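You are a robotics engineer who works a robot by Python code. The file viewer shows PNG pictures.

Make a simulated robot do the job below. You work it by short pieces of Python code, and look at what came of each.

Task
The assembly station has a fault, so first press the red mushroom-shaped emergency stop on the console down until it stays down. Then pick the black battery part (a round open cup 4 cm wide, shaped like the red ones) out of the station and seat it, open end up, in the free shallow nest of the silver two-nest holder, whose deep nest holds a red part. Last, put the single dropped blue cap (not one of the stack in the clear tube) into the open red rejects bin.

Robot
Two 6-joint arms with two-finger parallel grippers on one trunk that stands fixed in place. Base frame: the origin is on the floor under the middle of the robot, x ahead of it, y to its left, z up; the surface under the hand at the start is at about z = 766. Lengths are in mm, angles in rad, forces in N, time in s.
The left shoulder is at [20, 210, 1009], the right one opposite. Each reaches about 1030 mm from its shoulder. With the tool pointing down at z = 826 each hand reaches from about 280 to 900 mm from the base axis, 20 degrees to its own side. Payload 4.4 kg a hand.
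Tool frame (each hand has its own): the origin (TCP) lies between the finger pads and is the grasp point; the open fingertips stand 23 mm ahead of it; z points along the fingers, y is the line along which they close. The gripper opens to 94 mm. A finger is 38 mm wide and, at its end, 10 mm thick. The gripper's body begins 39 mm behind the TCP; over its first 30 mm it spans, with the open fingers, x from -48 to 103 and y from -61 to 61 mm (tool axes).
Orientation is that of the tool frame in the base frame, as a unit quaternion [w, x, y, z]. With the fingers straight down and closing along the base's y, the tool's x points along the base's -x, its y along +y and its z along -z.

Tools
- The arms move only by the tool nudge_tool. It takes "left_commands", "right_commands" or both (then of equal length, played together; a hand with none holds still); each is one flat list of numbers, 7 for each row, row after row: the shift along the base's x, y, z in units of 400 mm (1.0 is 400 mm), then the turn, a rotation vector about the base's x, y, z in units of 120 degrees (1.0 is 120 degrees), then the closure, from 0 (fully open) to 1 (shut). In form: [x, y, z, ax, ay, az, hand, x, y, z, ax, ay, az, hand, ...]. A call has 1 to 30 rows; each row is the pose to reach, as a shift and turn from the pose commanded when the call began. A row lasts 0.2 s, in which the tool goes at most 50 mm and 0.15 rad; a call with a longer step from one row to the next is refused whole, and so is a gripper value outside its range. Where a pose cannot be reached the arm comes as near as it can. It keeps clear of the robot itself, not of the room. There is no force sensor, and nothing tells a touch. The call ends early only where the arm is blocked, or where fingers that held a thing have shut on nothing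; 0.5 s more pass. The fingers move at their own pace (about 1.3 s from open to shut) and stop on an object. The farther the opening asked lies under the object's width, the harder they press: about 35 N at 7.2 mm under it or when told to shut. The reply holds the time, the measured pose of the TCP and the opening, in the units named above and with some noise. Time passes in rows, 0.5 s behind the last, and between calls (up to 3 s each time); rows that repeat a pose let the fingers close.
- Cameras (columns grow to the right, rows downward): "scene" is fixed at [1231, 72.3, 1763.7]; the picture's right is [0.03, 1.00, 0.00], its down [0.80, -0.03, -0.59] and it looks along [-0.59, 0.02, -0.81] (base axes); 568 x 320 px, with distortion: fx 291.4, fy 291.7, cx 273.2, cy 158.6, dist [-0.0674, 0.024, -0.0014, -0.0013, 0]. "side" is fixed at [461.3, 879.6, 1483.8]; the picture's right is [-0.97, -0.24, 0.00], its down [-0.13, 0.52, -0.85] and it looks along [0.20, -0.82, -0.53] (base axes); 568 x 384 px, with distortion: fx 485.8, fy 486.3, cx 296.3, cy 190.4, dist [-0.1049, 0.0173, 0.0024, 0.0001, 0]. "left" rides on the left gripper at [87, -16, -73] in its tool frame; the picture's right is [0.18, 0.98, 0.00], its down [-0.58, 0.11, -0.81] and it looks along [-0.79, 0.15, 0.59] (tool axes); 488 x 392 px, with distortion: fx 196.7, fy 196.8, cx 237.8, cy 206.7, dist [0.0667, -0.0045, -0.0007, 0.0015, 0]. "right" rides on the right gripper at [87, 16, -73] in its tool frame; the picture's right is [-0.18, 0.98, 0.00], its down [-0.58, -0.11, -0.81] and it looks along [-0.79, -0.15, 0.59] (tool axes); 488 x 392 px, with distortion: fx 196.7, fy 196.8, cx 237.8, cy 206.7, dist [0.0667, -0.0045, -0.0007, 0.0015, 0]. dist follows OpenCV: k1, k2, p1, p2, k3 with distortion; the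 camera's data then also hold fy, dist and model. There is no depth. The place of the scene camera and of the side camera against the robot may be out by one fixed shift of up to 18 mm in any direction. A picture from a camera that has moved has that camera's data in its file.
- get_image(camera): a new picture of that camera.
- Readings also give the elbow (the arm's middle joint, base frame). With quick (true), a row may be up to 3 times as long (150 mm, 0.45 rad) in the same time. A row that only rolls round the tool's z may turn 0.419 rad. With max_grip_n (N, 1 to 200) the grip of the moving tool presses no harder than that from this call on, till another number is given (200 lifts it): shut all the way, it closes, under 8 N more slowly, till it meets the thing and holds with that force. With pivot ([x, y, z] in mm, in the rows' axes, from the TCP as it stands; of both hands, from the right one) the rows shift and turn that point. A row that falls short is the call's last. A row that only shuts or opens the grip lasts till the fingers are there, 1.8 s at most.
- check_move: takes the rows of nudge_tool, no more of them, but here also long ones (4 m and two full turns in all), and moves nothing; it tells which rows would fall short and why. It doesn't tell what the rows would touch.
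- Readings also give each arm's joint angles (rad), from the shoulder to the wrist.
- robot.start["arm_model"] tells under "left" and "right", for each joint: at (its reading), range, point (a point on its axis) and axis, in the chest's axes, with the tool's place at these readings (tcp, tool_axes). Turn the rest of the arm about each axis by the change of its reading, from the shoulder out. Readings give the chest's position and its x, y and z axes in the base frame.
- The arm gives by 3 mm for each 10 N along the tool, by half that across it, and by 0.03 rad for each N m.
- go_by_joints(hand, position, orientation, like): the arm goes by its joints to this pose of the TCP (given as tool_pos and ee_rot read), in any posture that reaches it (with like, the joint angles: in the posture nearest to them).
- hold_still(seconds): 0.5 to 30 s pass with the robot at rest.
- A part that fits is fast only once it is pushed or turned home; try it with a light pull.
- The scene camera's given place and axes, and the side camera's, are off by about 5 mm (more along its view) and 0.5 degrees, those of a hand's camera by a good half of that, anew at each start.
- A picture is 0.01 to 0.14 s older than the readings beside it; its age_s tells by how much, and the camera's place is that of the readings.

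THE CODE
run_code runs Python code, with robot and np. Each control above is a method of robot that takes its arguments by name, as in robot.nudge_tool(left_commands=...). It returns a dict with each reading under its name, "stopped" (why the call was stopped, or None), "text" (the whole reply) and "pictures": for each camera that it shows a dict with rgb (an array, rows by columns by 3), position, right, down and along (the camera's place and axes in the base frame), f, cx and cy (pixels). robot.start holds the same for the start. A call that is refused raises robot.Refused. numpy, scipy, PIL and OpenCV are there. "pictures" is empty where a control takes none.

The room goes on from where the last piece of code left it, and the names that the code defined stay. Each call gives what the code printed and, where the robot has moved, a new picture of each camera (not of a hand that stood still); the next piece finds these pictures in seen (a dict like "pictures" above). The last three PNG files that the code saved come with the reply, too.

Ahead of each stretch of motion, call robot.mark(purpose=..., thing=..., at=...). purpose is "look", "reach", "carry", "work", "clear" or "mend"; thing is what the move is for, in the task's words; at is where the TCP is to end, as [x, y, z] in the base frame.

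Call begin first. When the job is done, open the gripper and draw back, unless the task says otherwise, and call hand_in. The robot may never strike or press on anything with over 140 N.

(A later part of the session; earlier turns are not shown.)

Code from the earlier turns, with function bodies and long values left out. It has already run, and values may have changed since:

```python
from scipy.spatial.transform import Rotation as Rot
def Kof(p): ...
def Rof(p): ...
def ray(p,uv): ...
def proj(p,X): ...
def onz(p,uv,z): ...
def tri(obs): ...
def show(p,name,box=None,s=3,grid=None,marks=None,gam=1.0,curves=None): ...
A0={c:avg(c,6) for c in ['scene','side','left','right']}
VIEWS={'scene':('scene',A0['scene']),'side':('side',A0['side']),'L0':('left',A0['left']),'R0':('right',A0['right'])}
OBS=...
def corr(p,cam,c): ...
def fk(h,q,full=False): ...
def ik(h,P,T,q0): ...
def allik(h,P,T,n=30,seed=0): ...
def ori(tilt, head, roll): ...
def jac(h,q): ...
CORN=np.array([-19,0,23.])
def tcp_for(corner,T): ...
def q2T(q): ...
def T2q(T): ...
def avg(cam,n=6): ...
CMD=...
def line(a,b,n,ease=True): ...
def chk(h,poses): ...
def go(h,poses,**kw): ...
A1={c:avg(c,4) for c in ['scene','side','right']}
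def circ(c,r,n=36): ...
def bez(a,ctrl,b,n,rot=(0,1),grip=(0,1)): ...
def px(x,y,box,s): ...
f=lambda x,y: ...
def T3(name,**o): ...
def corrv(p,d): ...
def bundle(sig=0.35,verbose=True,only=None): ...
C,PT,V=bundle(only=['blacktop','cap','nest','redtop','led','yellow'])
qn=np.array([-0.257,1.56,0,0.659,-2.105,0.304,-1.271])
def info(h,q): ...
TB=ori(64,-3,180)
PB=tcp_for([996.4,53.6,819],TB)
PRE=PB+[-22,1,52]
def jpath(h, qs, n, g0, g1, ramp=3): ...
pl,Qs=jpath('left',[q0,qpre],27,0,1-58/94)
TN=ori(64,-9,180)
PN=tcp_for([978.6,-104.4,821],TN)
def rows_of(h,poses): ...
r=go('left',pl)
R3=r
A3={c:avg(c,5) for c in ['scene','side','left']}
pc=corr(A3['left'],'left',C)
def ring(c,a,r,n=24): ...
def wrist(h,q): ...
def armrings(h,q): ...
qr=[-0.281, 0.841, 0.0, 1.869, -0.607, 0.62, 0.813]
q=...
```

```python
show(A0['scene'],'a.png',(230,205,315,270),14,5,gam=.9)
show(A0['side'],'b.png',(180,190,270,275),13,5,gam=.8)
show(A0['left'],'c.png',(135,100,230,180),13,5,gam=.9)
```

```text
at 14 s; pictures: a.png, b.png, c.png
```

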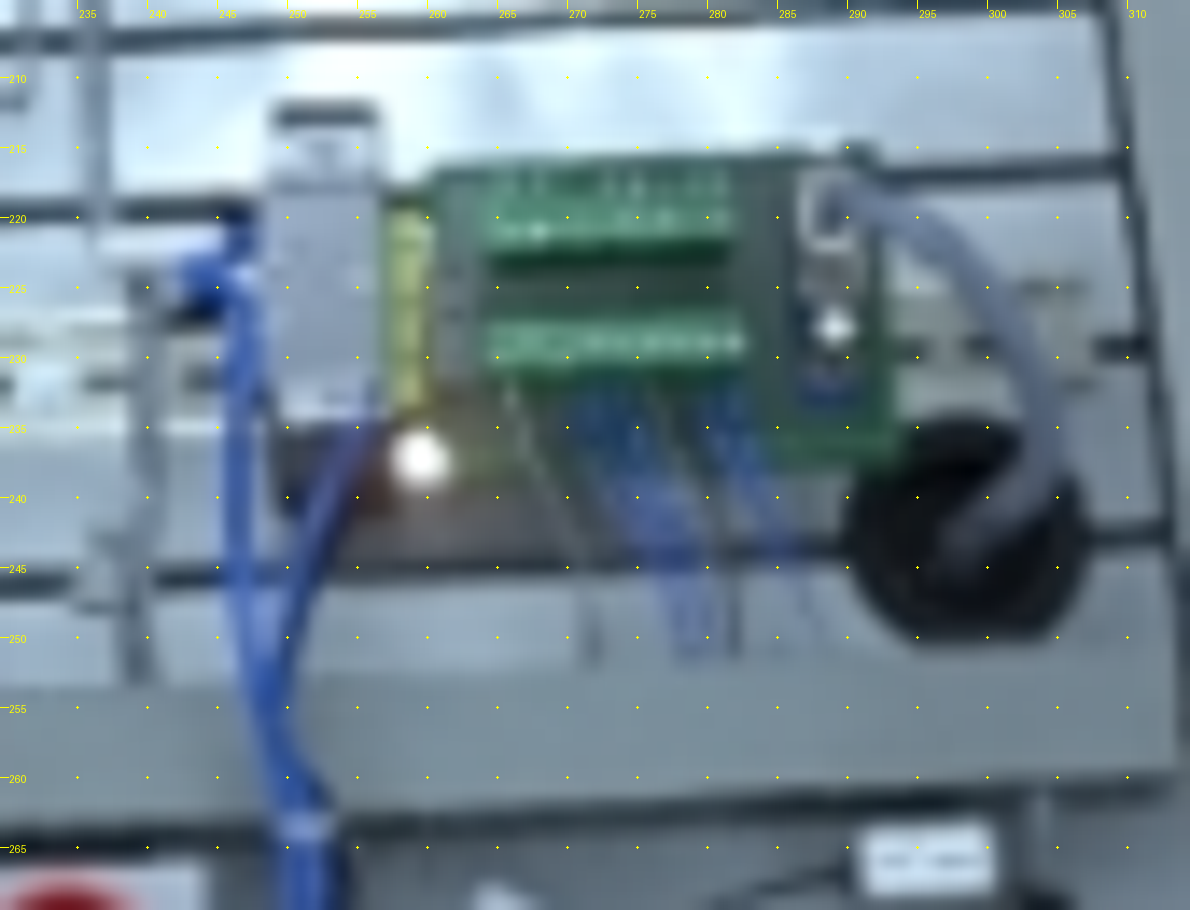

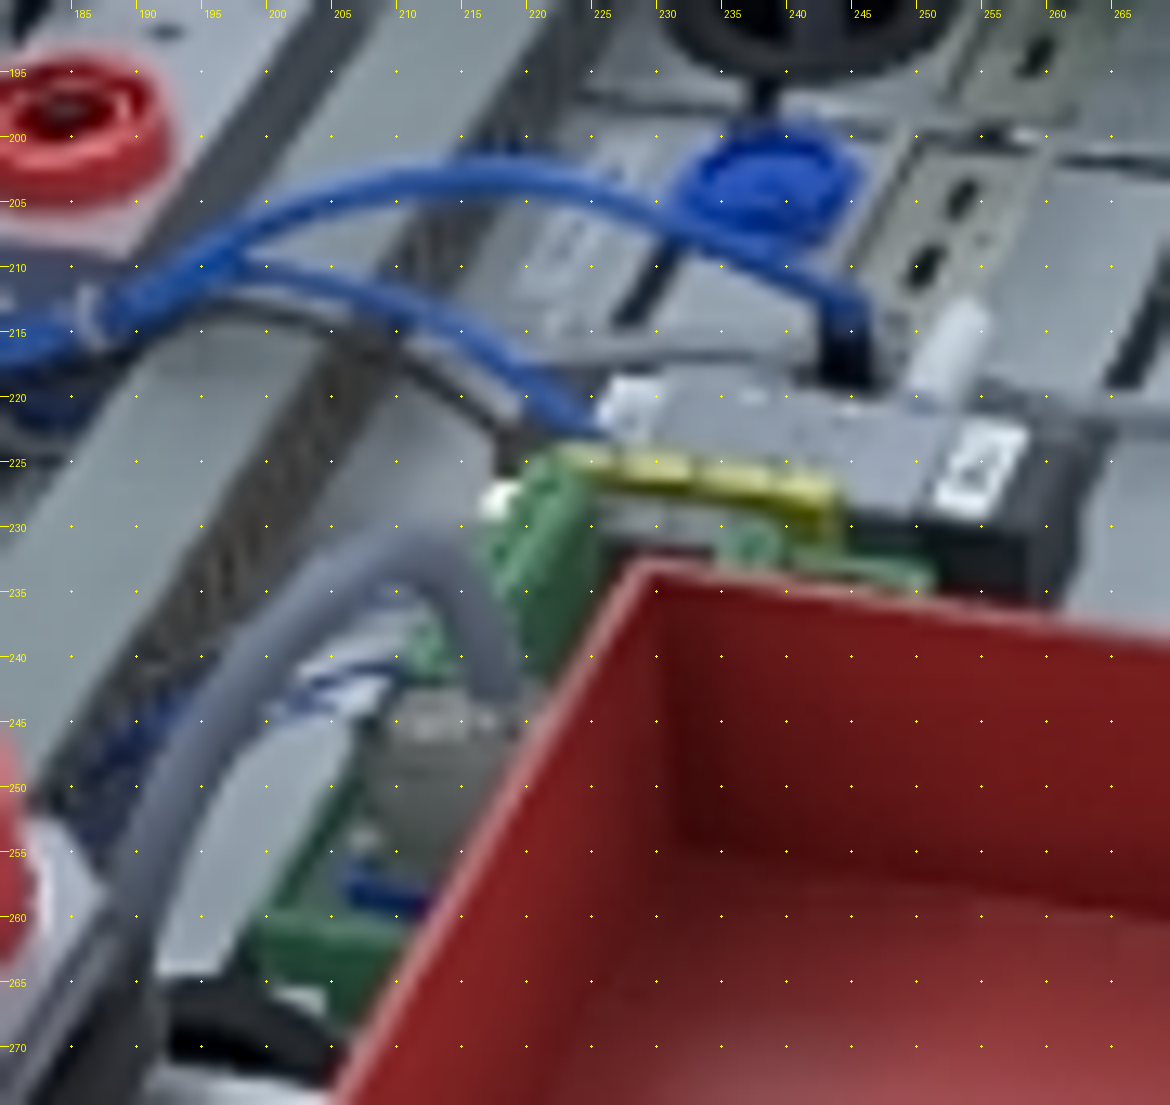

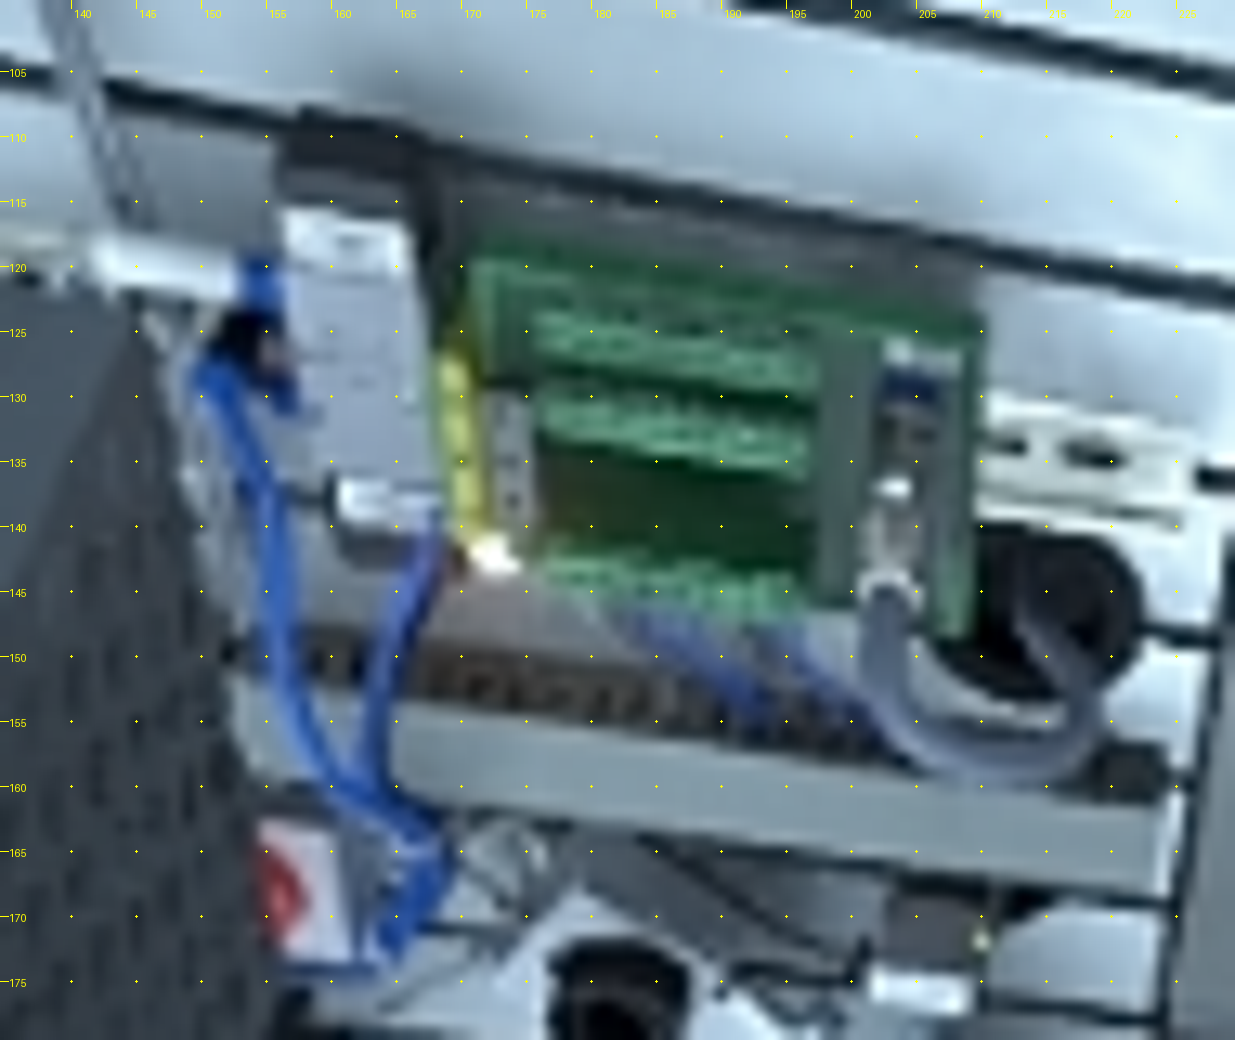

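```python
T3('plugtop',scene=(288.7,219.5),side=(217.7,243),L0=(202.5,145))
T3('term far -y',scene=(264.5,229),side=(223,225.5),L0=(176.5,143))
T3('term far +y',scene=(282,228.7),L0=(196,145.7))
T3('term mid -y',scene=(264.5,220.5),side=(237.5,231),L0=(176.5,131.3))
T3('yellow',scene=(258.7,220),side=(243,227),L0=(169.3,127))
T3('fitting',scene=(243.5,224),side=(244.5,213),L0=(150.7,128))
T3('silencer',scene=(237,222),side=(254,213.5),L0=(142,119.3))
def dens(c,n=20): c=np.array(c,float); return np.vstack([np.linspace(c[i],c[i+1],n,endpoint=False) for i in range(len(c)-1)]+[c[-1:]])
def curve3(v1,pts,others):
    out=[]
    for uv in pts:
        o,d=ray(V[v1],uv); zs=np.arange(766,920,.5); X=o+np.outer((zs-o[2])/d[2],d); e=0
        for v,c in others.items(): e=e+np.linalg.norm(proj(V[v],X)[:,None]-dens(c)[None],axis=2).min(1)**2
        out.append(X[e.argmin()]); print(np.round(out[-1]),round(float(np.sqrt(e.min())),1),end=' | ')
    print(); return np.array(out)
H1=curve3('side',[(243,212),(237,209),(230,206),(224,203.7),(218,203),(210,203.5),(203,206),(196,209.5),(190,212.5),(186.5,214)],{'scene':[(244,224),(246.5,227),(246.5,235),(246.5,245),(248,254),(250.5,262),(251.3,264)],'L0':[(150.7,128),(154.5,137),(156,148),(157.5,156),(161,160.5),(166,164)]})
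H2=curve3('side',[(224,222),(218,217.5),(212,214),(205,211.3),(198,210)],{'scene':[(256,233),(253.5,238),(251,244),(249.3,252),(249,256),(251,263)],'L0':[(168,139),(166,146),(163.7,152),(163,159),(166,164)]})
G1=curve3('side',[(217.7,242),(215.5,236),(213,232.5),(210,231.5),(205,234),(199,240),(194,248),(190,256)],{'scene':[(288.7,219.5),(291,218.8),(295,220.5),(299,224),(302.5,230),(304,236),(303,239),(298.5,243.5)],'L0':[(202.5,145),(202.5,151),(204.5,156),(210,158),(215,157),(218,153.5),(216,150),(213.5,146)]})
show(A3['left'],'a.png',(165,130,275,235),10,5,gam=.55)
show(A3['left'],'b.png',(305,165,410,245),12,5,gam=1.4)
```

```text
plugtop [811.7 128.  850. ] [[-0.0, 0.3], [0.4, -0.6], [0.4, -0.2]]
term far -y [834.1  45.1 831.6] [[0.0, 0.1], [-0.2, -0.3], [0.1, -0.3]]
term far +y [834.4 104.8 830.2] [[0.1, 0.0], [-0.1, -0.0]]
term mid -y [799.1  45.8 822.6] [[0.1, 0.1], [0.1, -0.3], [0.0, -0.2]]
yellow [793.4  24.6 818. ] [[-0.1, -0.1], [0.1, 0.3], [0.0, 0.2]]
fitting [807.4 -28.8 819. ] [[-0.2, -0.0], [0.2, 0.1], [0.3, 0.3]]
silencer [792.6 -53.4 804.3] [[-0.2, 0.0], [0.0, -0.2], [0.4, -0.1]]
[811. -26. 824.] 0.3 | [822. -18. 836.] 0.2 | [838. -15. 844.] 0.3 | [853. -15. 848.] 0.3 | [868. -14. 848.] 0.3 | [889. -16. 842.] 0.6 | [907. -13. 834.] 0.7 | [924.  -8. 824.] 1.0 | [939.  -3. 816.] 0.8 | [947.  -0. 813.] 0.8 | 
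[844.  14. 816.] 0.1 | [861.   9. 823.] 0.3 | [879.   1. 825.] 0.3 | [898.  -3. 827.] 0.3 | [918.  -7. 825.] 0.2 | 
[812. 128. 851.] 0.6 | [816. 128. 866.] 0.5 | [819. 131. 876.] 0.6 | [824. 135. 882.] 0.1 | [830. 147. 882.] 0.2 | [839. 158. 874.] 0.8 | [848. 167. 858.] 0.8 | [857. 173. 840.] 0.7 |
at 14 s; pictures: a.png, b.png
```

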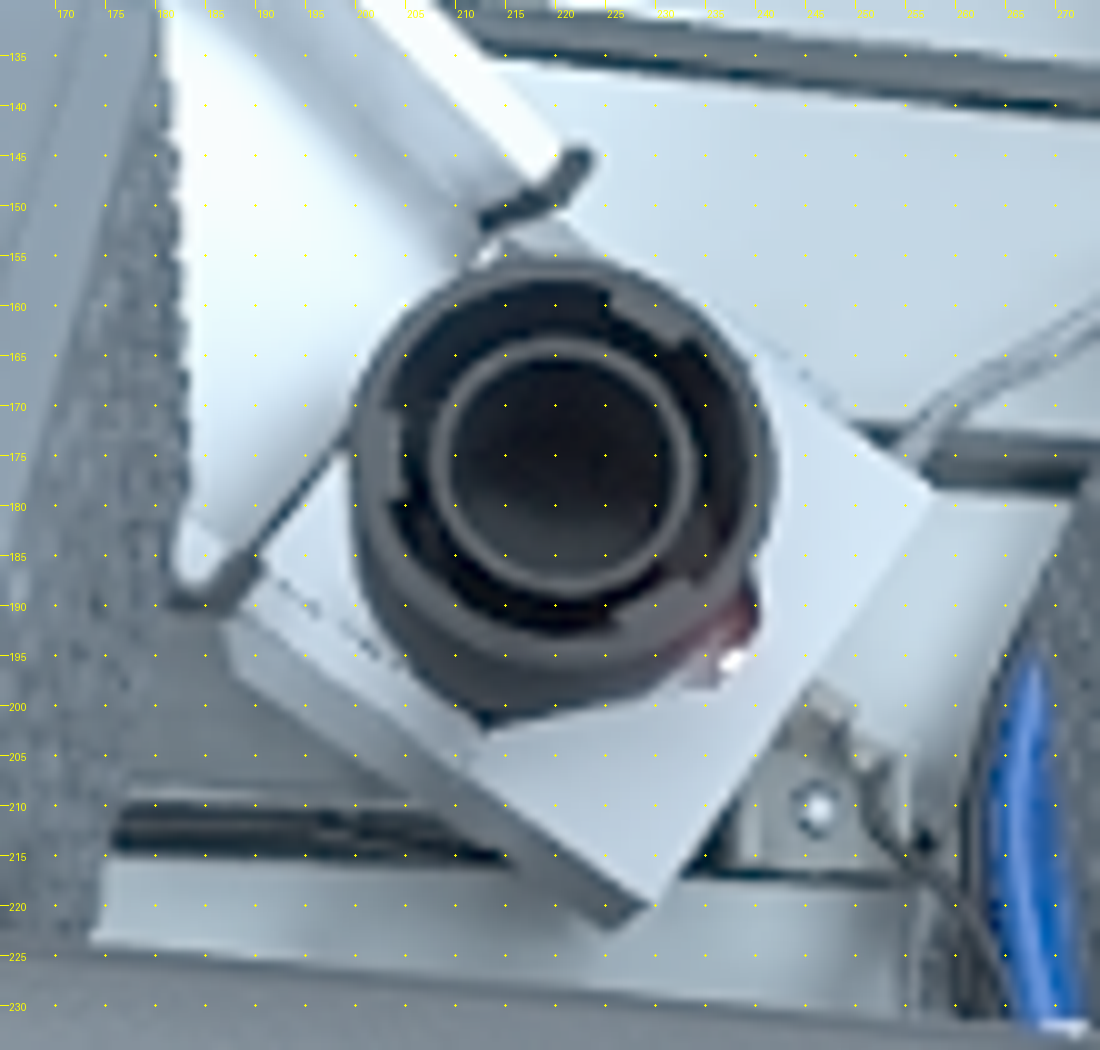

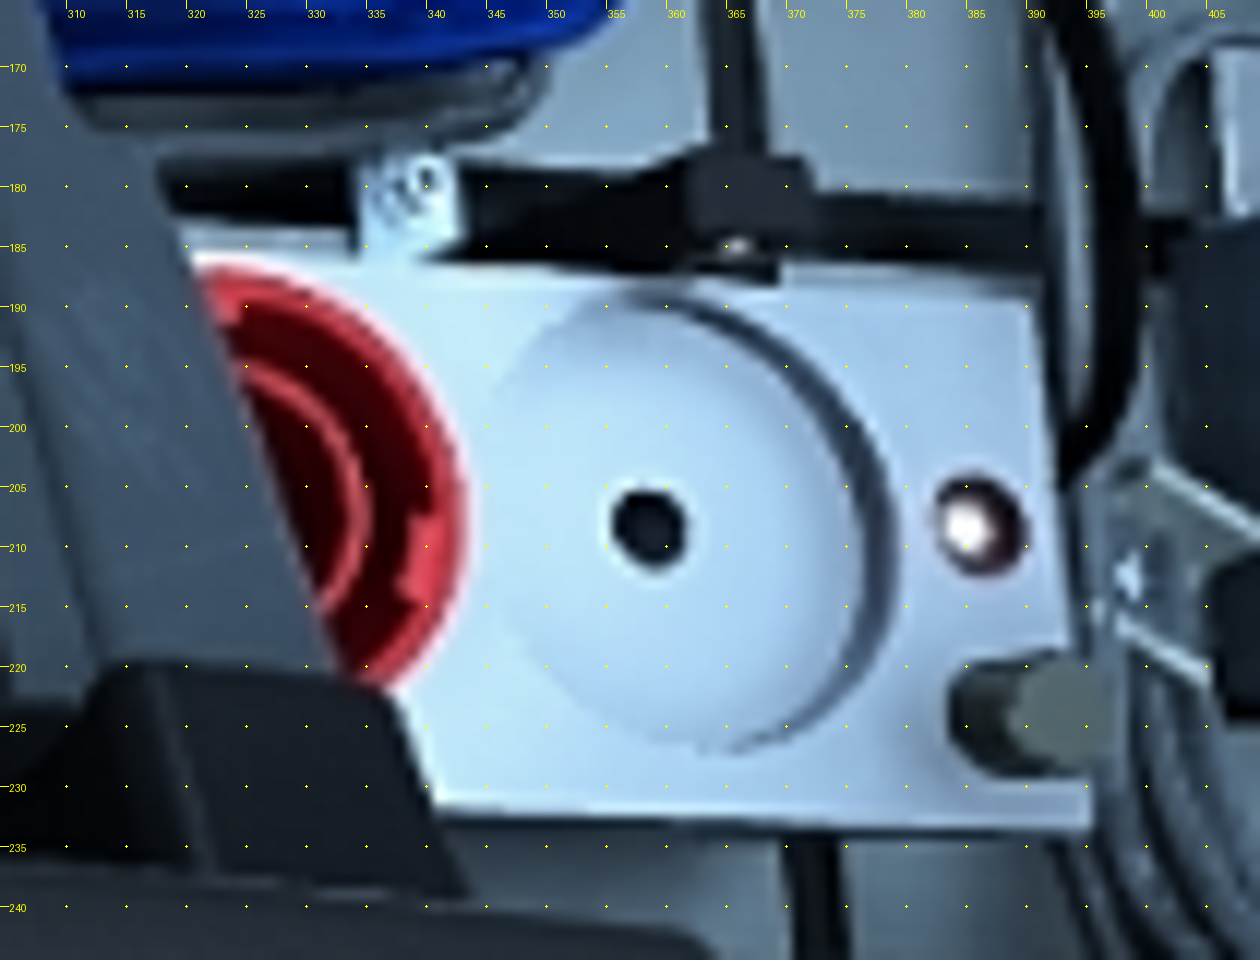

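```python
VIEWS['L3']=('left',A3['left'])
OBS['L3']=dict(blacktop=(220.8,175.9),nest=(358.7,208.5),led=(385.6,208.3),tie1=(269.5,232.2),h3=(395.3,233.3),blk=(229.5,219.7),screw=(393,223.7))
OBS['scene'].update(h3=(207.5,267),blk=(264.5,267.3)); OBS['side'].update(h3=(207.3,183.9),blk=(175.3,223.6),screw=(202,183.2))
OBS['scene'].update(screw=(209.3,269.6))
C,PT,V=bundle(only=['blacktop','cap','nest','redtop','led','yellow','screw','h3','blk','valve','s1'])
for uv in [(199.7,175.8),(242,175.8),(220.8,155.5),(220.8,196)]: print(onz(V['L3'],uv,PT['blacktop'][2]))
BOX={'termfar':([828,43,766],[840,107,832]),'termmid':([778,43,766],[805,107,823]),'yel':([792,18,766],[842,40,819]),'valve':([760,-11,766],[842,17,811]),
'plug':([792,120,766],[836,137,851]),'fit':([801,-35,766],[814,-10,823]),'sil':([787,-55,766],[798,-10,809]),'s1':([738,-136,766],[756,-106,845]),'s2':([739,-187,766],[757,-157,845]),
'duct':([906,-500,766],[940,200,804]),'duct2':([690,-500,766],[724,-135,800]),'bin':([588,252,930],[731,458,988]),'s3':([953,124,766],[970,157,832]),'binsens':([545,245,930],[590,295,985]),
'pcb2':([770,-320,766],[860,-210,832]),'plug2':([795,-250,766],[840,-225,885]),'estop':([598,-119,760],[638,-79,800])}
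TUBE={'H1':(dens(H1,5),3.5),'H2':(dens(H2,5),3.5),'G1':(dens(G1,5),5),'H3':(dens([[947,0,813],[985,-2,800],[1015,-20,794]],8),6)}
def boxpts(lo,hi,st=6):
    g=[np.linspace(lo[i],hi[i],max(2,int((hi[i]-lo[i])/st)+1)) for i in range(3)]
    X=np.stack(np.meshgrid(*g,indexing='ij'),-1).reshape(-1,3)
    return X[np.any(np.isclose(X,lo)|np.isclose(X,hi),axis=1)]
BODY=np.vstack([boxpts([-28,-50,-88],[28,50,-39]),boxpts([-48,-17,-92],[-28,17,-44])])
def armpts(h,q):
    P,T,W,a,F,fa,pts=wrist(h,q); b=np.cross(a,fa)
    hous=[ring(F+a*d,a,rr) for d,rr in ((-32,37),(-20,37),(-10,37),(0,37),(10,37),(20,37),(29,35),(37,27),(37,15),(37,3))]
    hous+=[np.array([F+fa*d+a*u+b*v for d in range(0,53,8) for u,v in ((34,0),(34,12),(34,-12),(33,25),(33,-25),(24,36),(24,-36),(10,37),(10,-37),(-10,37),(-10,-37),(-25,36),(-25,-36))])]
    up=[ring(W+a*d,a,40) for d in (-30,-15,0,15,30)]+[ring(P-T[:,2]*d,T[:,2],37) for d in (90,100,115,130,145,160)]
    fore=[ring(F+fa*d,fa,38 if d<190 else 48) for d in range(55,330,15)]
    return {'hous':np.vstack(hous),'up':np.vstack(up),'fore':np.vstack(fore),'body':P+BODY@T.T}
def clear(h,q,k=3,extra=None):
    out=[]; parts=armpts(h,q)
    if extra: parts.update(extra)
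    for pn,X in parts.items():
        for n,(lo,hi) in BOX.items():
            d=np.maximum(np.array(lo)-X,X-np.array(hi)); dd=np.linalg.norm(np.maximum(d,0),axis=1)+np.minimum(d.max(1),0); out.append((round(float(dd.min()),1),pn,n))
        for n,(c,rr) in TUBE.items(): out.append((round(float(np.linalg.norm(X[:,None]-c[None],axis=2).min()-rr),1),pn,n))
    return sorted(out)[:k]
for tilt in (58,61,64):
  for hd in (5,10,14,18,22,26):
    T=ori(tilt,hd,180); P=tcp_for(PT['blacktop']+[0,0,-8],T); q,e=ik('left',P,T,qn)
    if e<.3: print('black',tilt,hd,q,info('left',q),clear('left',q))
for tilt in (59,60,61,62,64):
  for hd in (-18,-15,-12,-9,-6):
    T=ori(tilt,hd,180); P=tcp_for(PT['nest']+[0,0,14.5],T); q,e=ik('left',P,T,qn)
    if e<.3: print('nest',tilt,hd,q,info('left',q),clear('left',q))
```

```text
rms px 0.16112934284624825
[[-1.173 -0.685  0.613 -0.004 -0.    -0.004]
 [-0.84  -0.436  0.8    0.    -0.002 -0.002]
 [ 3.695  1.134  2.711  0.002 -0.004  0.001]
 [-2.079  2.071 -5.296  0.004 -0.002 -0.001]] [ 1.08  -7.584  2.417]
['L0', 'R0', 'R1', 'R2', 'L3']
[[ 0.006  0.151 -0.022  0.    -0.001 -0.   ]
 [-0.295  0.075  0.012 -0.001 -0.001  0.001]
 [-0.356 -0.45   0.042  0.     0.001 -0.   ]
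 [ 0.609  0.218  0.168  0.001 -0.    -0.001]
 [-0.07  -0.101 -0.059  0.     0.     0.   ]]
blacktop [996.3  55.2 828.8] [1.2 1.1 2. ]
blk [957.   43.4 813.5] [1.1 1.2 2. ]
cap [ 857.2 -117.4  781.3] [1.2 1.4 1.8]
h3 [ 951.8 -139.7  813.9] [1.2 1.7 2. ]
led [ 979.8 -132.8  812.2] [1.3 1.7 2. ]
nest [ 978.2 -103.4  808.7] [1.2 1.4 1.8]
redtop [976.5 -52.8 821.5] [1.3 1.4 1.9]
s1 [ 746.7 -120.5  847. ] [1.1 1.3 1.6]
screw [ 961.6 -131.5  820.2] [1.2 1.7 2. ]
valve [772.4   4.3 811.8] [1.1 1.2 1.7]
yellow [617.9 -97.9 765. ] [1.  1.4 1.7]
  res side yellow [-0.046 -0.803]
[994.5    74.674 828.777]
[998.19   35.015 828.777]
[1016.417   56.236  828.777]
[976.909  54.374 828.777]
black 58 5 [-0.139  1.438  0.     0.79  -1.879  0.393 -1.425] smin 28.6 det -1 [(15.0, 'hous', 'termmid'), (16.8, 'hous', 'termfar'), (19.7, 'hous', 'yel')]
black 58 10 [-0.161  1.466  0.     0.742 -1.791  0.479 -1.457] smin 29.6 det -1 [(16.3, 'hous', 'termmid'), (17.3, 'hous', 'termfar'), (18.8, 'hous', 'yel')]
black 58 14 [-0.179  1.498  0.     0.681 -1.713  0.547 -1.493] smin 27.7 det -1 [(12.5, 'hous', 'H1'), (19.0, 'hous', 'fit'), (19.0, 'hous', 'yel')]
black 58 18 [-0.198  1.547  0.     0.582 -1.62   0.617 -1.554] smin 20.8 det -1 [(2.8, 'hous', 'H1'), (14.9, 'hous', 'fit'), (20.8, 'body', 'H2')]
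black 61 5 [-0.121  1.429  0.     0.82  -2.082  0.402 -1.238] smin 34.1 det -1 [(7.4, 'hous', 'termmid'), (12.4, 'hous', 'termfar'), (15.4, 'hous', 'yel')]
black 61 10 [-0.145  1.455  0.     0.783 -1.973  0.486 -1.289] smin 35.4 det -1 [(6.9, 'hous', 'termmid'), (10.3, 'hous', 'yel'), (11.6, 'hous', 'termfar')]
black 61 14 [-0.164  1.483  0.     0.734 -1.885  0.552 -1.333] smin 34.3 det -1 [(9.4, 'hous', 'termmid'), (9.7, 'hous', 'yel'), (13.7, 'hous', 'termfar')]
black 61 18 [-0.184  1.522  0.     0.659 -1.793  0.617 -1.389] smin 29.8 det -1 [(4.6, 'hous', 'H1'), (7.5, 'hous', 'fit'), (10.5, 'hous', 'yel')]
black 61 22 [-0.204  1.587  0.     0.525 -1.675  0.684 -1.483] smin 17.0 det -1 [(-2.3, 'hous', 'H1'), (4.5, 'hous', 'fit'), (12.4, 'body', 'H1')]
black 64 5 [-0.106  1.426  0.     0.838 -2.252  0.421 -1.084] smin 39.5 det -1 [(0.7, 'hous', 'termmid'), (7.6, 'hous', 'plug'), (10.0, 'hous', 'termfar')]
black 64 10 [-0.132  1.449  0.     0.809 -2.127  0.505 -1.15 ] smin 41.1 det -1 [(-1.1, 'hous', 'termmid'), (4.9, 'hous', 'yel'), (10.4, 'hous', 'termfar')]
black 64 14 [-0.152  1.475  0.     0.767 -2.031  0.568 -1.201] smin 40.2 det -1 [(0.3, 'hous', 'termmid'), (1.7, 'hous', 'yel'), (9.6, 'hous', 'termfar')]
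black 64 18 [-0.172  1.51   0.     0.705 -1.935  0.631 -1.259] smin 36.5 det -1 [(0.9, 'hous', 'yel'), (3.6, 'hous', 'fit'), (6.1, 'hous', 'termmid')]
black 64 22 [-0.192  1.56   0.     0.605 -1.829  0.692 -1.335] smin 27.3 det -1 [(-3.2, 'hous', 'fit'), (-1.2, 'hous', 'H1'), (4.6, 'hous', 'yel')]
nest 59 -18 [-0.275  1.546  0.     0.641 -1.542  0.152 -1.902] smin 7.1 det -1 [(19.4, 'hous', 's1'), (27.2, 'hous', 'fit'), (28.8, 'body', 'duct')]
nest 59 -15 [-0.278  1.551  0.     0.636 -1.613  0.198 -1.803] smin 10.0 det -1 [(15.3, 'hous', 's1'), (26.7, 'hous', 'fit'), (28.8, 'body', 'duct')]
nest 59 -12 [-0.287  1.562  0.     0.62  -1.626  0.249 -1.76 ] smin 11.9 det -1 [(11.7, 'hous', 's1'), (28.8, 'body', 'duct'), (30.2, 'body', 'H1')]
nest 59 -9 [-0.298  1.577  0.     0.593 -1.607  0.301 -1.749] smin 12.7 det -1 [(10.6, 'hous', 's1'), (28.8, 'body', 'duct'), (31.8, 'body', 'H1')]
nest 59 -6 [-0.311  1.6    0.     0.548 -1.561  0.356 -1.765] smin 11.6 det -1 [(9.3, 'hous', 's1'), (28.8, 'body', 'duct'), (30.8, 'hous', 's2')]
nest 60 -18 [-0.253  1.537  0.     0.663 -1.784  0.132 -1.673] smin 9.6 det -1 [(14.5, 'hous', 'fit'), (16.5, 'hous', 'H1'), (24.3, 'hous', 'sil')]
nest 60 -15 [-0.262  1.543  0.     0.658 -1.793  0.184 -1.633] smin 12.4 det -1 [(16.8, 'hous', 'fit'), (19.7, 'hous', 'H1'), (22.2, 'hous', 's1')]
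nest 60 -12 [-0.273  1.552  0.     0.645 -1.775  0.238 -1.619] smin 14.4 det -1 [(14.8, 'hous', 's1'), (20.6, 'hous', 'fit'), (24.9, 'hous', 'sil')]
nest 60 -9 [-0.286  1.566  0.     0.624 -1.739  0.292 -1.623] smin 15.5 det -1 [(6.7, 'hous', 's1'), (27.2, 'hous', 'sil'), (27.3, 'hous', 'fit')]
nest 60 -6 [-0.3    1.585  0.     0.588 -1.688  0.346 -1.643] smin 15.1 det -1 [(5.3, 'hous', 's1'), (27.6, 'body', 'duct'), (32.8, 'hous', 'sil')]
nest 61 -18 [-0.236  1.534  0.     0.668 -1.978  0.119 -1.489] smin 11.7 det -1 [(6.2, 'hous', 'H1'), (8.1, 'hous', 'fit'), (20.8, 'hous', 'sil')]
nest 61 -15 [-0.248  1.538  0.     0.668 -1.947  0.176 -1.488] smin 14.4 det -1 [(10.8, 'hous', 'fit'), (11.7, 'hous', 'H1'), (20.8, 'hous', 'sil')]
nest 61 -12 [-0.262  1.546  0.     0.661 -1.905  0.231 -1.497] smin 16.5 det -1 [(14.6, 'hous', 'fit'), (17.2, 'hous', 'H1'), (21.0, 'hous', 'sil')]
nest 61 -9 [-0.275  1.558  0.     0.644 -1.854  0.286 -1.514] smin 17.8 det -1 [(10.4, 'hous', 's1'), (20.0, 'hous', 'fit'), (22.1, 'hous', 'sil')]
nest 61 -6 [-0.29   1.575  0.     0.615 -1.796  0.341 -1.54 ] smin 18.0 det -1 [(3.1, 'hous', 's1'), (25.4, 'hous', 'sil'), (26.3, 'body', 'duct')]
nest 62 -18 [-0.222  1.534  0.     0.664 -2.146  0.11  -1.33 ] smin 13.3 det -1 [(1.2, 'hous', 'H1'), (5.1, 'hous', 'fit'), (18.7, 'hous', 'sil')]
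nest 62 -15 [-0.237  1.536  0.     0.672 -2.083  0.17  -1.359] smin 16.2 det -1 [(5.0, 'hous', 'H1'), (6.4, 'hous', 'fit'), (18.4, 'hous', 'sil')]
nest 62 -12 [-0.251  1.542  0.     0.67  -2.021  0.228 -1.387] smin 18.5 det -1 [(9.5, 'hous', 'fit'), (11.0, 'hous', 'H1'), (18.1, 'hous', 'sil')]
nest 62 -9 [-0.266  1.553  0.     0.658 -1.958  0.284 -1.417] smin 20.0 det -1 [(14.0, 'hous', 'fit'), (17.0, 'hous', 's1'), (18.4, 'hous', 'sil')]
nest 62 -6 [-0.281  1.568  0.     0.635 -1.892  0.339 -1.45 ] smin 20.4 det -1 [(5.3, 'hous', 's1'), (20.8, 'hous', 'fit'), (20.8, 'hous', 'sil')]
nest 64 -18 [-0.201  1.536  0.     0.641 -2.44   0.096 -1.051] smin 15.1 det -1 [(1.1, 'hous', 'H1'), (5.3, 'hous', 'fit'), (16.1, 'hous', 'valve')]
nest 64 -15 [-0.218  1.535  0.     0.668 -2.318  0.166 -1.137] smin 19.2 det -1 [(0.0, 'hous', 'H1'), (3.0, 'hous', 'fit'), (15.6, 'hous', 'sil')]
nest 64 -12 [-0.235  1.538  0.     0.678 -2.223  0.228 -1.198] smin 22.1 det -1 [(2.2, 'hous', 'H1'), (3.3, 'hous', 'fit'), (14.1, 'hous', 'sil')]
nest 64 -9 [-0.251  1.546  0.     0.675 -2.139  0.286 -1.248] smin 24.0 det -1 [(6.7, 'hous', 'fit'), (8.3, 'hous', 'H1'), (13.2, 'hous', 'sil')]
nest 64 -6 [-0.267  1.559  0.     0.66  -2.059  0.341 -1.294] smin 24.9 det -1 [(11.7, 'hous', 'fit'), (13.6, 'hous', 'sil'), (15.6, 'hous', 's1')]
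at 14 s; pictures: none, as the robot has not moved
```

```python
def fingers(P,T,gap):
    out=[]
    for s in (-1,1):
        y=s*gap/2
        out.append(P+np.array([[19,y,-20],[19,y,23],[-19,y,23],[-19,y,-20]])@T.T)
        out.append(P+np.array([[19,y,23],[19,y+s*10,23]])@T.T)
    return out
Pm=np.array(R3['left_tool_pos']); Tm=q2T(R3['left_ee_rot'])
pc=corr(A3['left'],'left',C)
print('cam in tool',Tm.T@(pc['position']-Pm), Tm.T@(A3['left']['position']-Pm))
bt=PT['blacktop']
show(pc,'a.png',(130,110,340,240),7,10,gam=.7,curves=[proj(pc,c) for c in fingers(Pm,Tm,59.2)]+[proj(pc,circ(bt,20)),proj(pc,circ(bt-[0,0,22.5],20))])
rp=PT['redpal']; rt=PT['redtop']
show(A0['side'],'b.png',(140,180,215,275),12,5,gam=.6,curves=[proj(V['side'],c) for c in (circ(bt,20),circ(bt-[0,0,22.5],20),circ(rp,20),circ(rp-[0,0,22.5],20),circ(rt,20),circ(PT['nest']+[0,0,4],21))])
show(A0['side'],'c.png',(140,180,215,275),12,5,gam=.6)
```

```text
cam in tool [ 84.323 -13.075 -71.667] [ 86.452 -17.232 -72.355]
at 14 s; pictures: a.png, b.png, c.png
```

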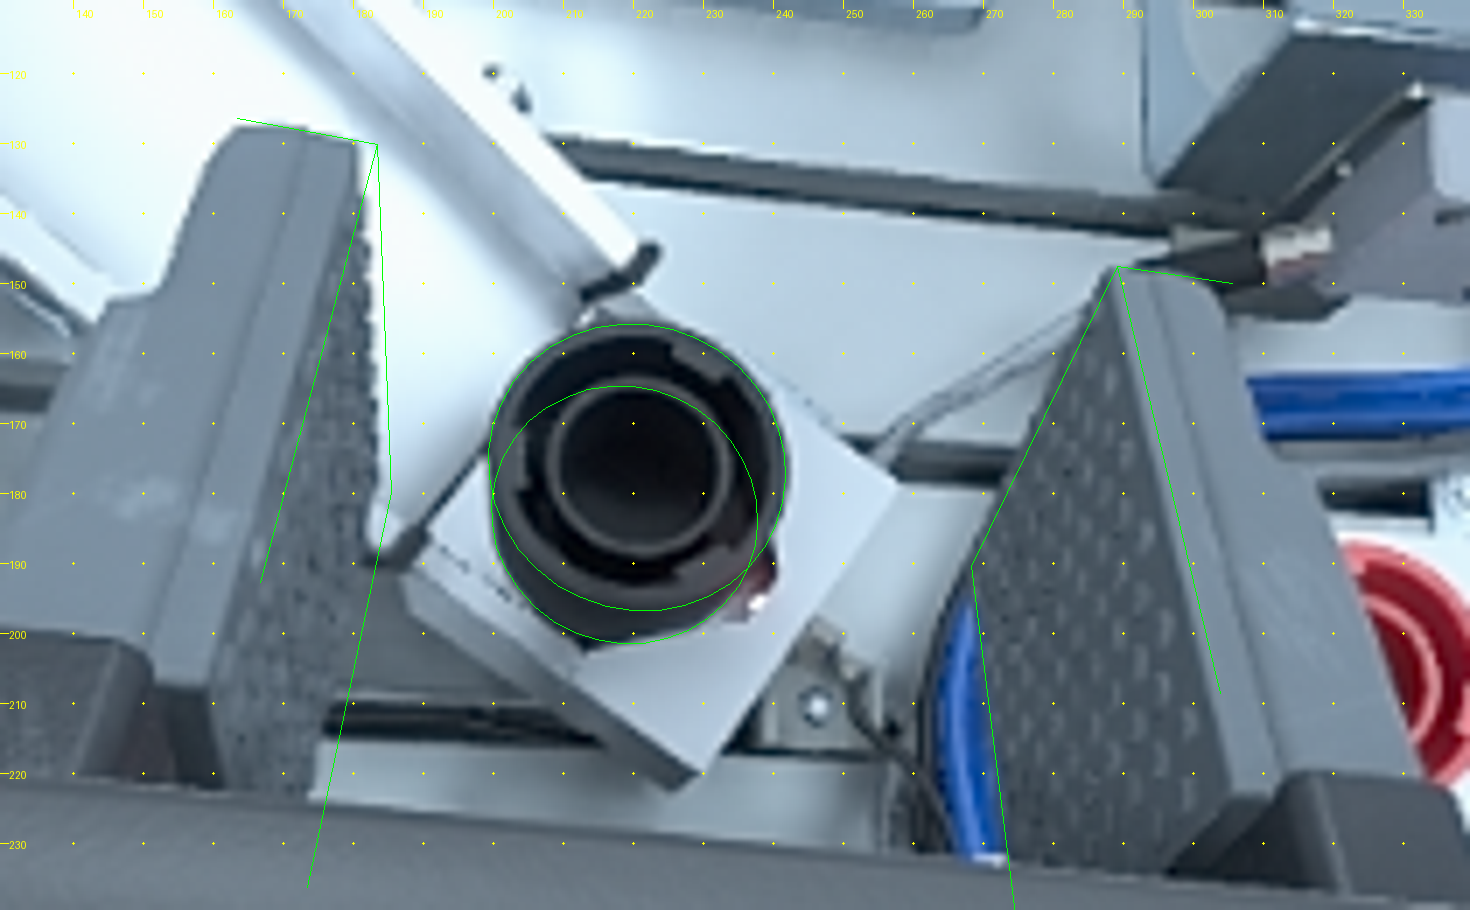

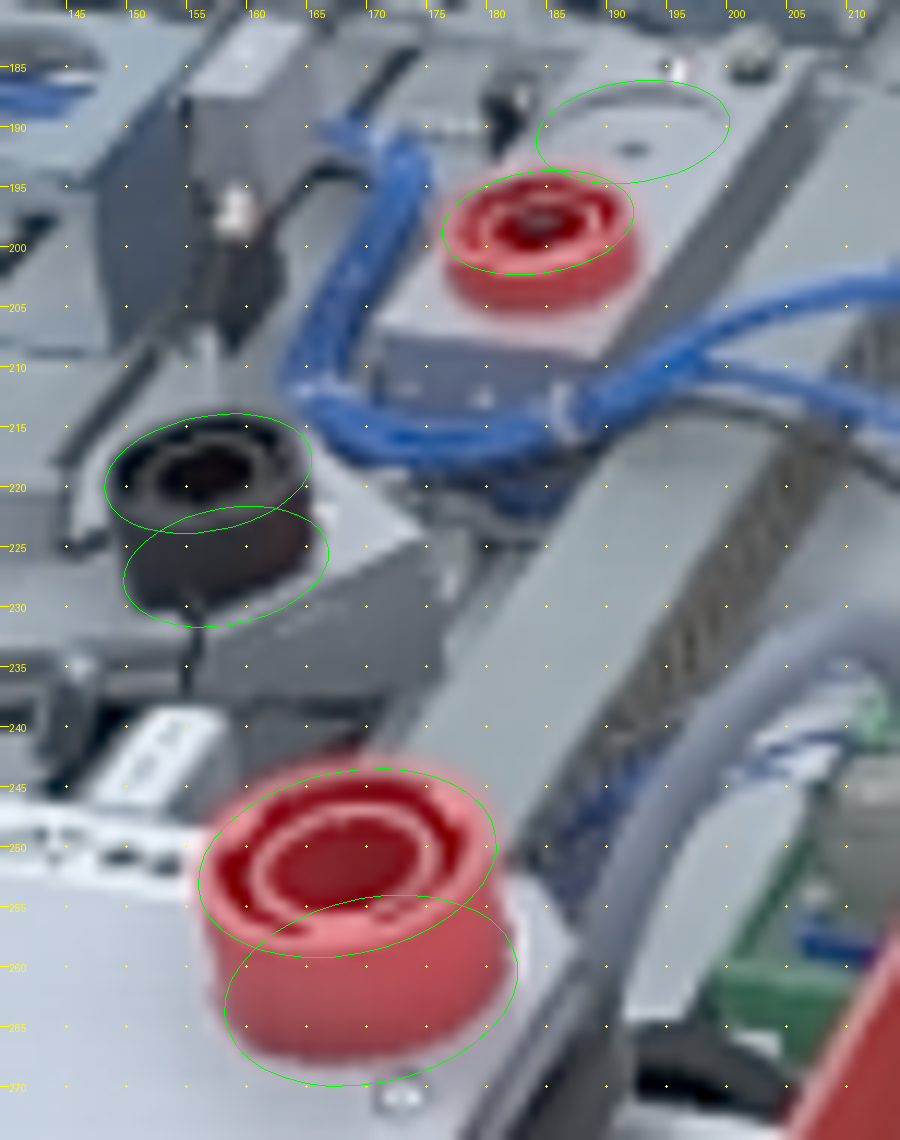

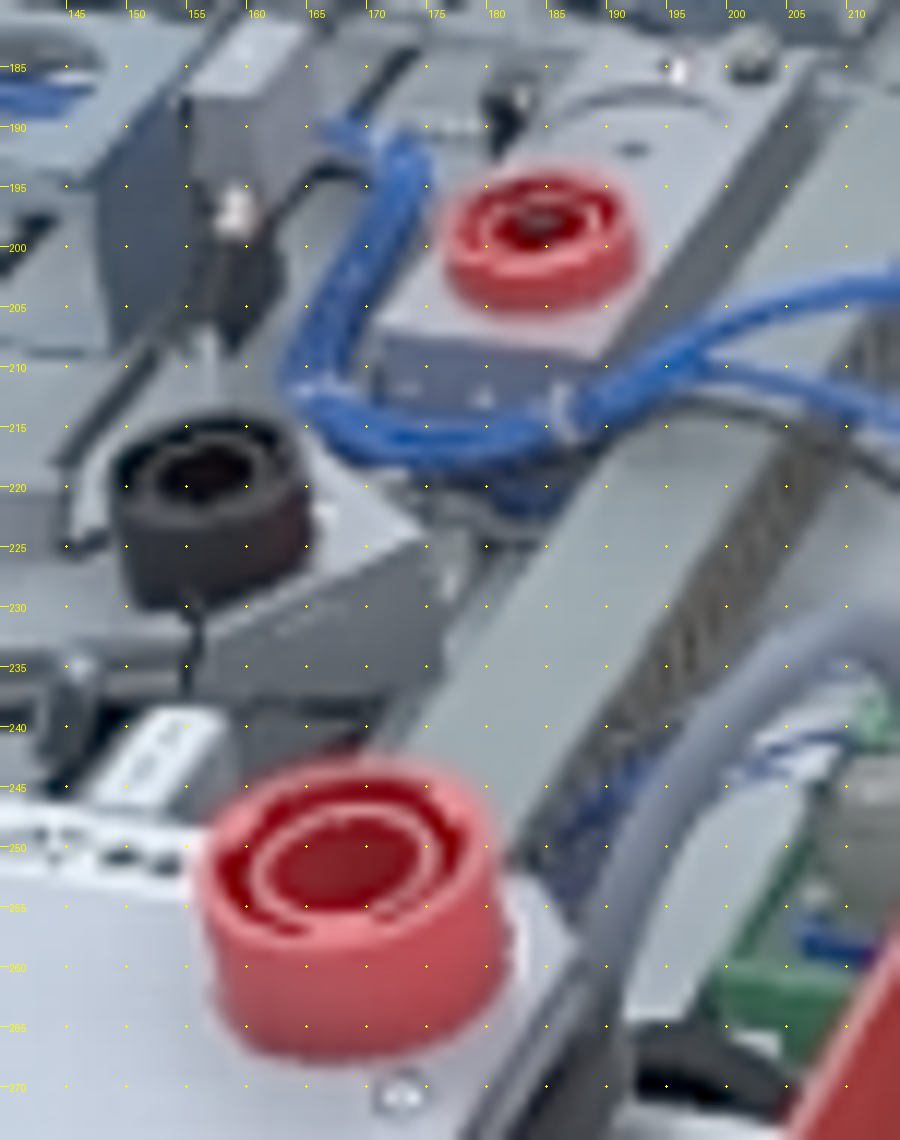

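```python
T3('rail2 top',L3=(221,145.3),scene=(269.5,289.5))
T3('rail2 top',L3=(221,145.3),scene=(269.5,289.5),side=(144.5,219.5))
T3('rail1 top',L3=(182,187),scene=(278.8,276.2))
T3('rail1 top',L3=(182,187),scene=(278.8,276.2),side=(154.5,233))
T3('blk right',L3=(257.7,178.3),scene=(255.8,282.2))
T3('blk left',L3=(188,189.5),scene=(276.5,275.5),side=(156.5,232.8))
for z in (812,816,820,824): print(z,onz(V['L3'],(183.5,188),z),onz(V['scene'],(278.5,276.2),z),onz(V['side'],(154.5,233),z))
show(A0['side'],'a.png',(110,205,180,245),20,5,gam=.8)
show(A0['scene'],'b.png',(252,262,300,300),22,5,gam=1)
```

```text
rail2 top [1028.4   57.1  825.6] [[-0.8, -0.1], [-0.3, -0.0]]
rail2 top [1028.6   57.2  823.7] [[-1.1, 0.6], [-0.2, 0.2], [0.0, -0.2]]
rail1 top [986.7  89.8 814.1] [[1.6, -0.1], [0.5, -0.1]]
rail1 top [986.8  89.8 814.6] [[1.6, -0.4], [0.5, -0.1], [0.1, 0.0]]
blk right [1002.4   15.4  813.3] [[-0.2, -0.1], [-0.1, -0.0]]
blk left [984.7  83.7 811.9] [[2.0, 0.4], [0.8, 0.2], [0.3, -0.3]]
812 [986.112  90.051 812.   ] [986.396  87.411 812.   ] [989.112  86.705 812.   ]
816 [985.077  89.593 816.   ] [987.422  87.311 816.   ] [985.993  91.36  816.   ]
820 [984.042  89.135 820.   ] [988.448  87.211 820.   ] [982.874  96.016 820.   ]
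824 [983.008  88.678 824.   ] [989.474  87.111 824.   ] [979.755 100.671 824.   ]
at 14 s; pictures: a.png, b.png
```

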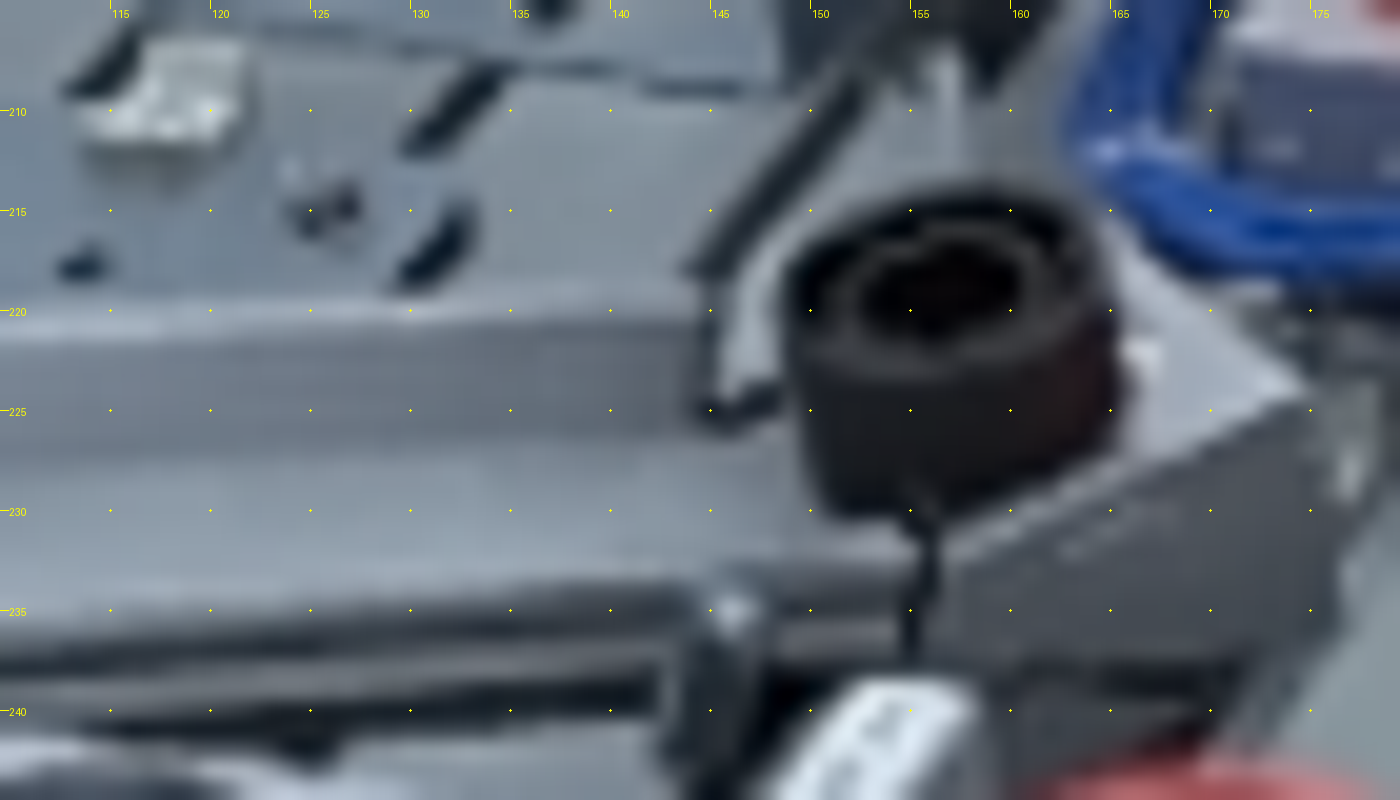

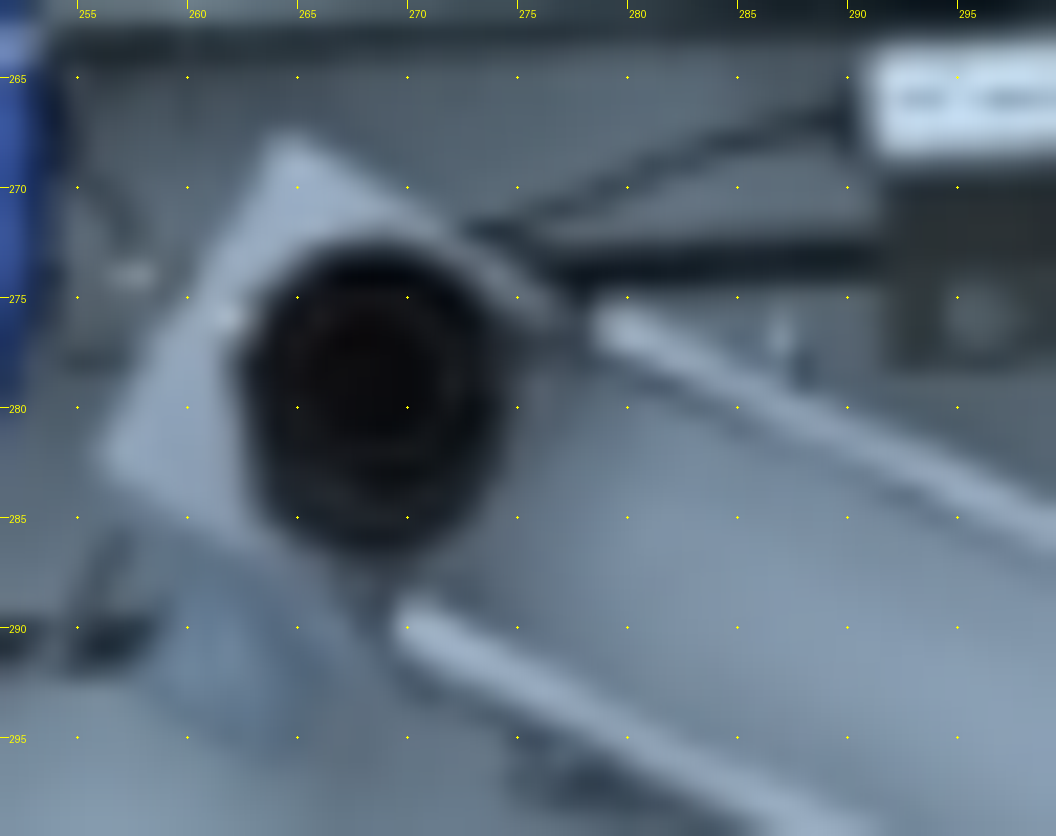

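```python
for k in BOX: BOX[k]=(list(np.array(BOX[k][0])+[0,1,0]),list(np.array(BOX[k][1])+[0,1,1]))
for k in TUBE: TUBE[k]=(TUBE[k][0]+[0,1,1],TUBE[k][1])
TILT=60
def hv(hd): return np.array([np.cos(np.radians(hd)),np.sin(np.radians(hd)),0])
TB=ori(TILT,8,180); PB=tcp_for(PT['blacktop']+[0,-.3,-10]+1.0*hv(8),TB); print(PB)
pl=bez(CMD['left'],[PB+[-4,0,30]],(PB,TB,1-51/94),8,rot=(0,.75),grip=(0,.6))
def trace(h,pl,q,k=2):
    for P,T,g in pl:
        q,e=ik(h,P,T,q); print(np.round(P,1),q,round(e,1),info(h,q),clear(h,q,k))
    return q
trace('left',pl,R3['left_joint angles']); chk('left',pl)
print(fk('left',R3['left_joint angles'])[0],R3['left_tool_pos'],A3['left']['position'],R3['pictures'].keys())
print(CMD['left'][0]+CMD['left'][1]@[87,-16,-73])
```

```text
[986.951  53.616 846.732]
[963.6  55.1 896.6] [-0.09   1.273  0.     1.015 -2.493  0.329 -0.917] 0.0 smin 38.2 det -1 [(15.3, 'hous', 'G1'), (29.4, 'hous', 'plug')]
[967.7  54.8 891.8] [-0.099  1.293  0.     0.993 -2.4    0.346 -0.987] 0.0 smin 38.3 det -1 [(15.0, 'hous', 'G1'), (26.5, 'hous', 'plug')]
[973.3  54.4 884.2] [-0.112  1.324  0.     0.954 -2.27   0.372 -1.086] 0.0 smin 38.0 det -1 [(19.0, 'hous', 'G1'), (25.6, 'hous', 'plug')]
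[978.8  54.  874.5] [-0.127  1.364  0.     0.902 -2.127  0.406 -1.193] 0.0 smin 37.1 det -1 [(27.7, 'hous', 'G1'), (28.6, 'hous', 'plug')]
[982.9  53.8 864.2] [-0.142  1.405  0.     0.842 -1.995  0.442 -1.29 ] 0.0 smin 35.4 det -1 [(23.2, 'hous', 'termmid'), (25.2, 'hous', 'termfar')]
[985.5  53.6 855.1] [-0.144  1.434  0.     0.802 -1.951  0.451 -1.326] 0.0 smin 33.7 det -1 [(14.6, 'hous', 'termmid'), (17.8, 'hous', 'termfar')]
[986.6  53.6 848.9] [-0.141  1.449  0.     0.784 -1.948  0.448 -1.332] 0.0 smin 32.9 det -1 [(8.4, 'hous', 'termmid'), (12.1, 'hous', 'termfar')]
[987.   53.6 846.7] [-0.14   1.454  0.     0.778 -1.948  0.447 -1.332] 0.0 smin 32.6 det -1 [(6.2, 'hous', 'termmid'), (10.3, 'hous', 'termfar')]
every row is in reach
[962.807  56.468 899.969] [962.6, 53.4, 899.7] [ 936.3   72.  1009.1] dict_keys([])
[ 935.475   72.662 1008.356]
at 14 s; pictures: scene, side
```

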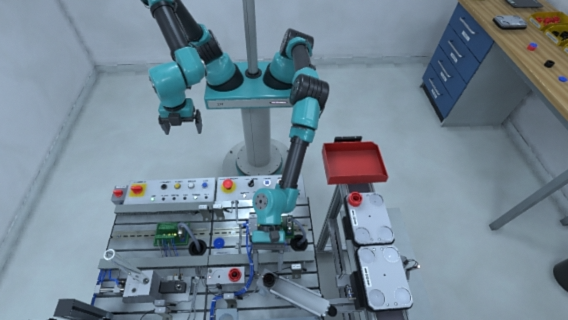

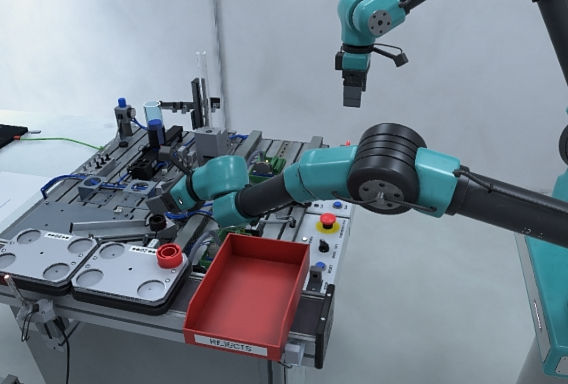

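```python
TB=ori(59,9.5,180); PB=tcp_for(PT['blacktop']+[0,0,-10]+0.7*hv(9.5),TB); print(PB)
pl=bez(CMD['left'],[PB+[-4,0,30]],(PB,TB,1-51/94),9,rot=(0,.75),grip=(0,.6))
trace('left',pl[-3:],R3['left_joint angles'])
robot.mark(purpose='reach',thing='black battery part',at=[float(x) for x in PB])
R4=go('left',pl)
A4={c:avg(c,4) for c in ['scene','side','left']}
Pm=np.array(R4['left_tool_pos']); Tm=q2T(R4['left_ee_rot'])
pc=corr(A4['left'],'left',C); print(A4['left']['position']-(CMD['left'][0]+CMD['left'][1]@[87,-16,-73]))
show(pc,'a.png',(130,90,340,240),7,10,gam=.6,curves=[proj(pc,c) for c in fingers(Pm,Tm,R4['left_finger_gap'])]+[proj(pc,circ(bt,20))],marks=proj(pc,[Pm+Tm@CORN+[0,0,10]]))
show(A4['side'],'b.png',(120,170,280,270),8,10,gam=.7)
show(A4['scene'],'c.png',(225,190,320,300),9,10,gam=.7)
```

```text
[987.176  53.703 846.909]
[986.   53.7 853.6] [-0.155  1.449  0.     0.774 -1.863  0.473 -1.393] 0.0 smin 32.1 det -1 [(16.5, 'hous', 'termmid'), (18.1, 'hous', 'termfar')]
[986.9  53.7 848.6] [-0.153  1.461  0.     0.759 -1.86   0.471 -1.398] 0.0 smin 31.3 det -1 [(11.8, 'hous', 'termmid'), (14.5, 'hous', 'termfar')]
[987.2  53.7 846.9] [-0.152  1.465  0.     0.754 -1.859  0.47  -1.399] 0.0 smin 31.0 det -1 [(10.0, 'hous', 'termmid'), (12.8, 'hous', 'yel')]
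stopped None t 15.6 cmd [987.176  53.703 846.909] meas [987.1, 53.5, 848.8] roterr [-0.002 -0.003  0.001] gap 49.6 q [-0.154, 1.459, 0.0, 0.761, -1.868, 0.471, -1.389]
[-0.614  0.248  2.519]
at 16 s; pictures: scene, left, side, a.png, b.png, c.png
```

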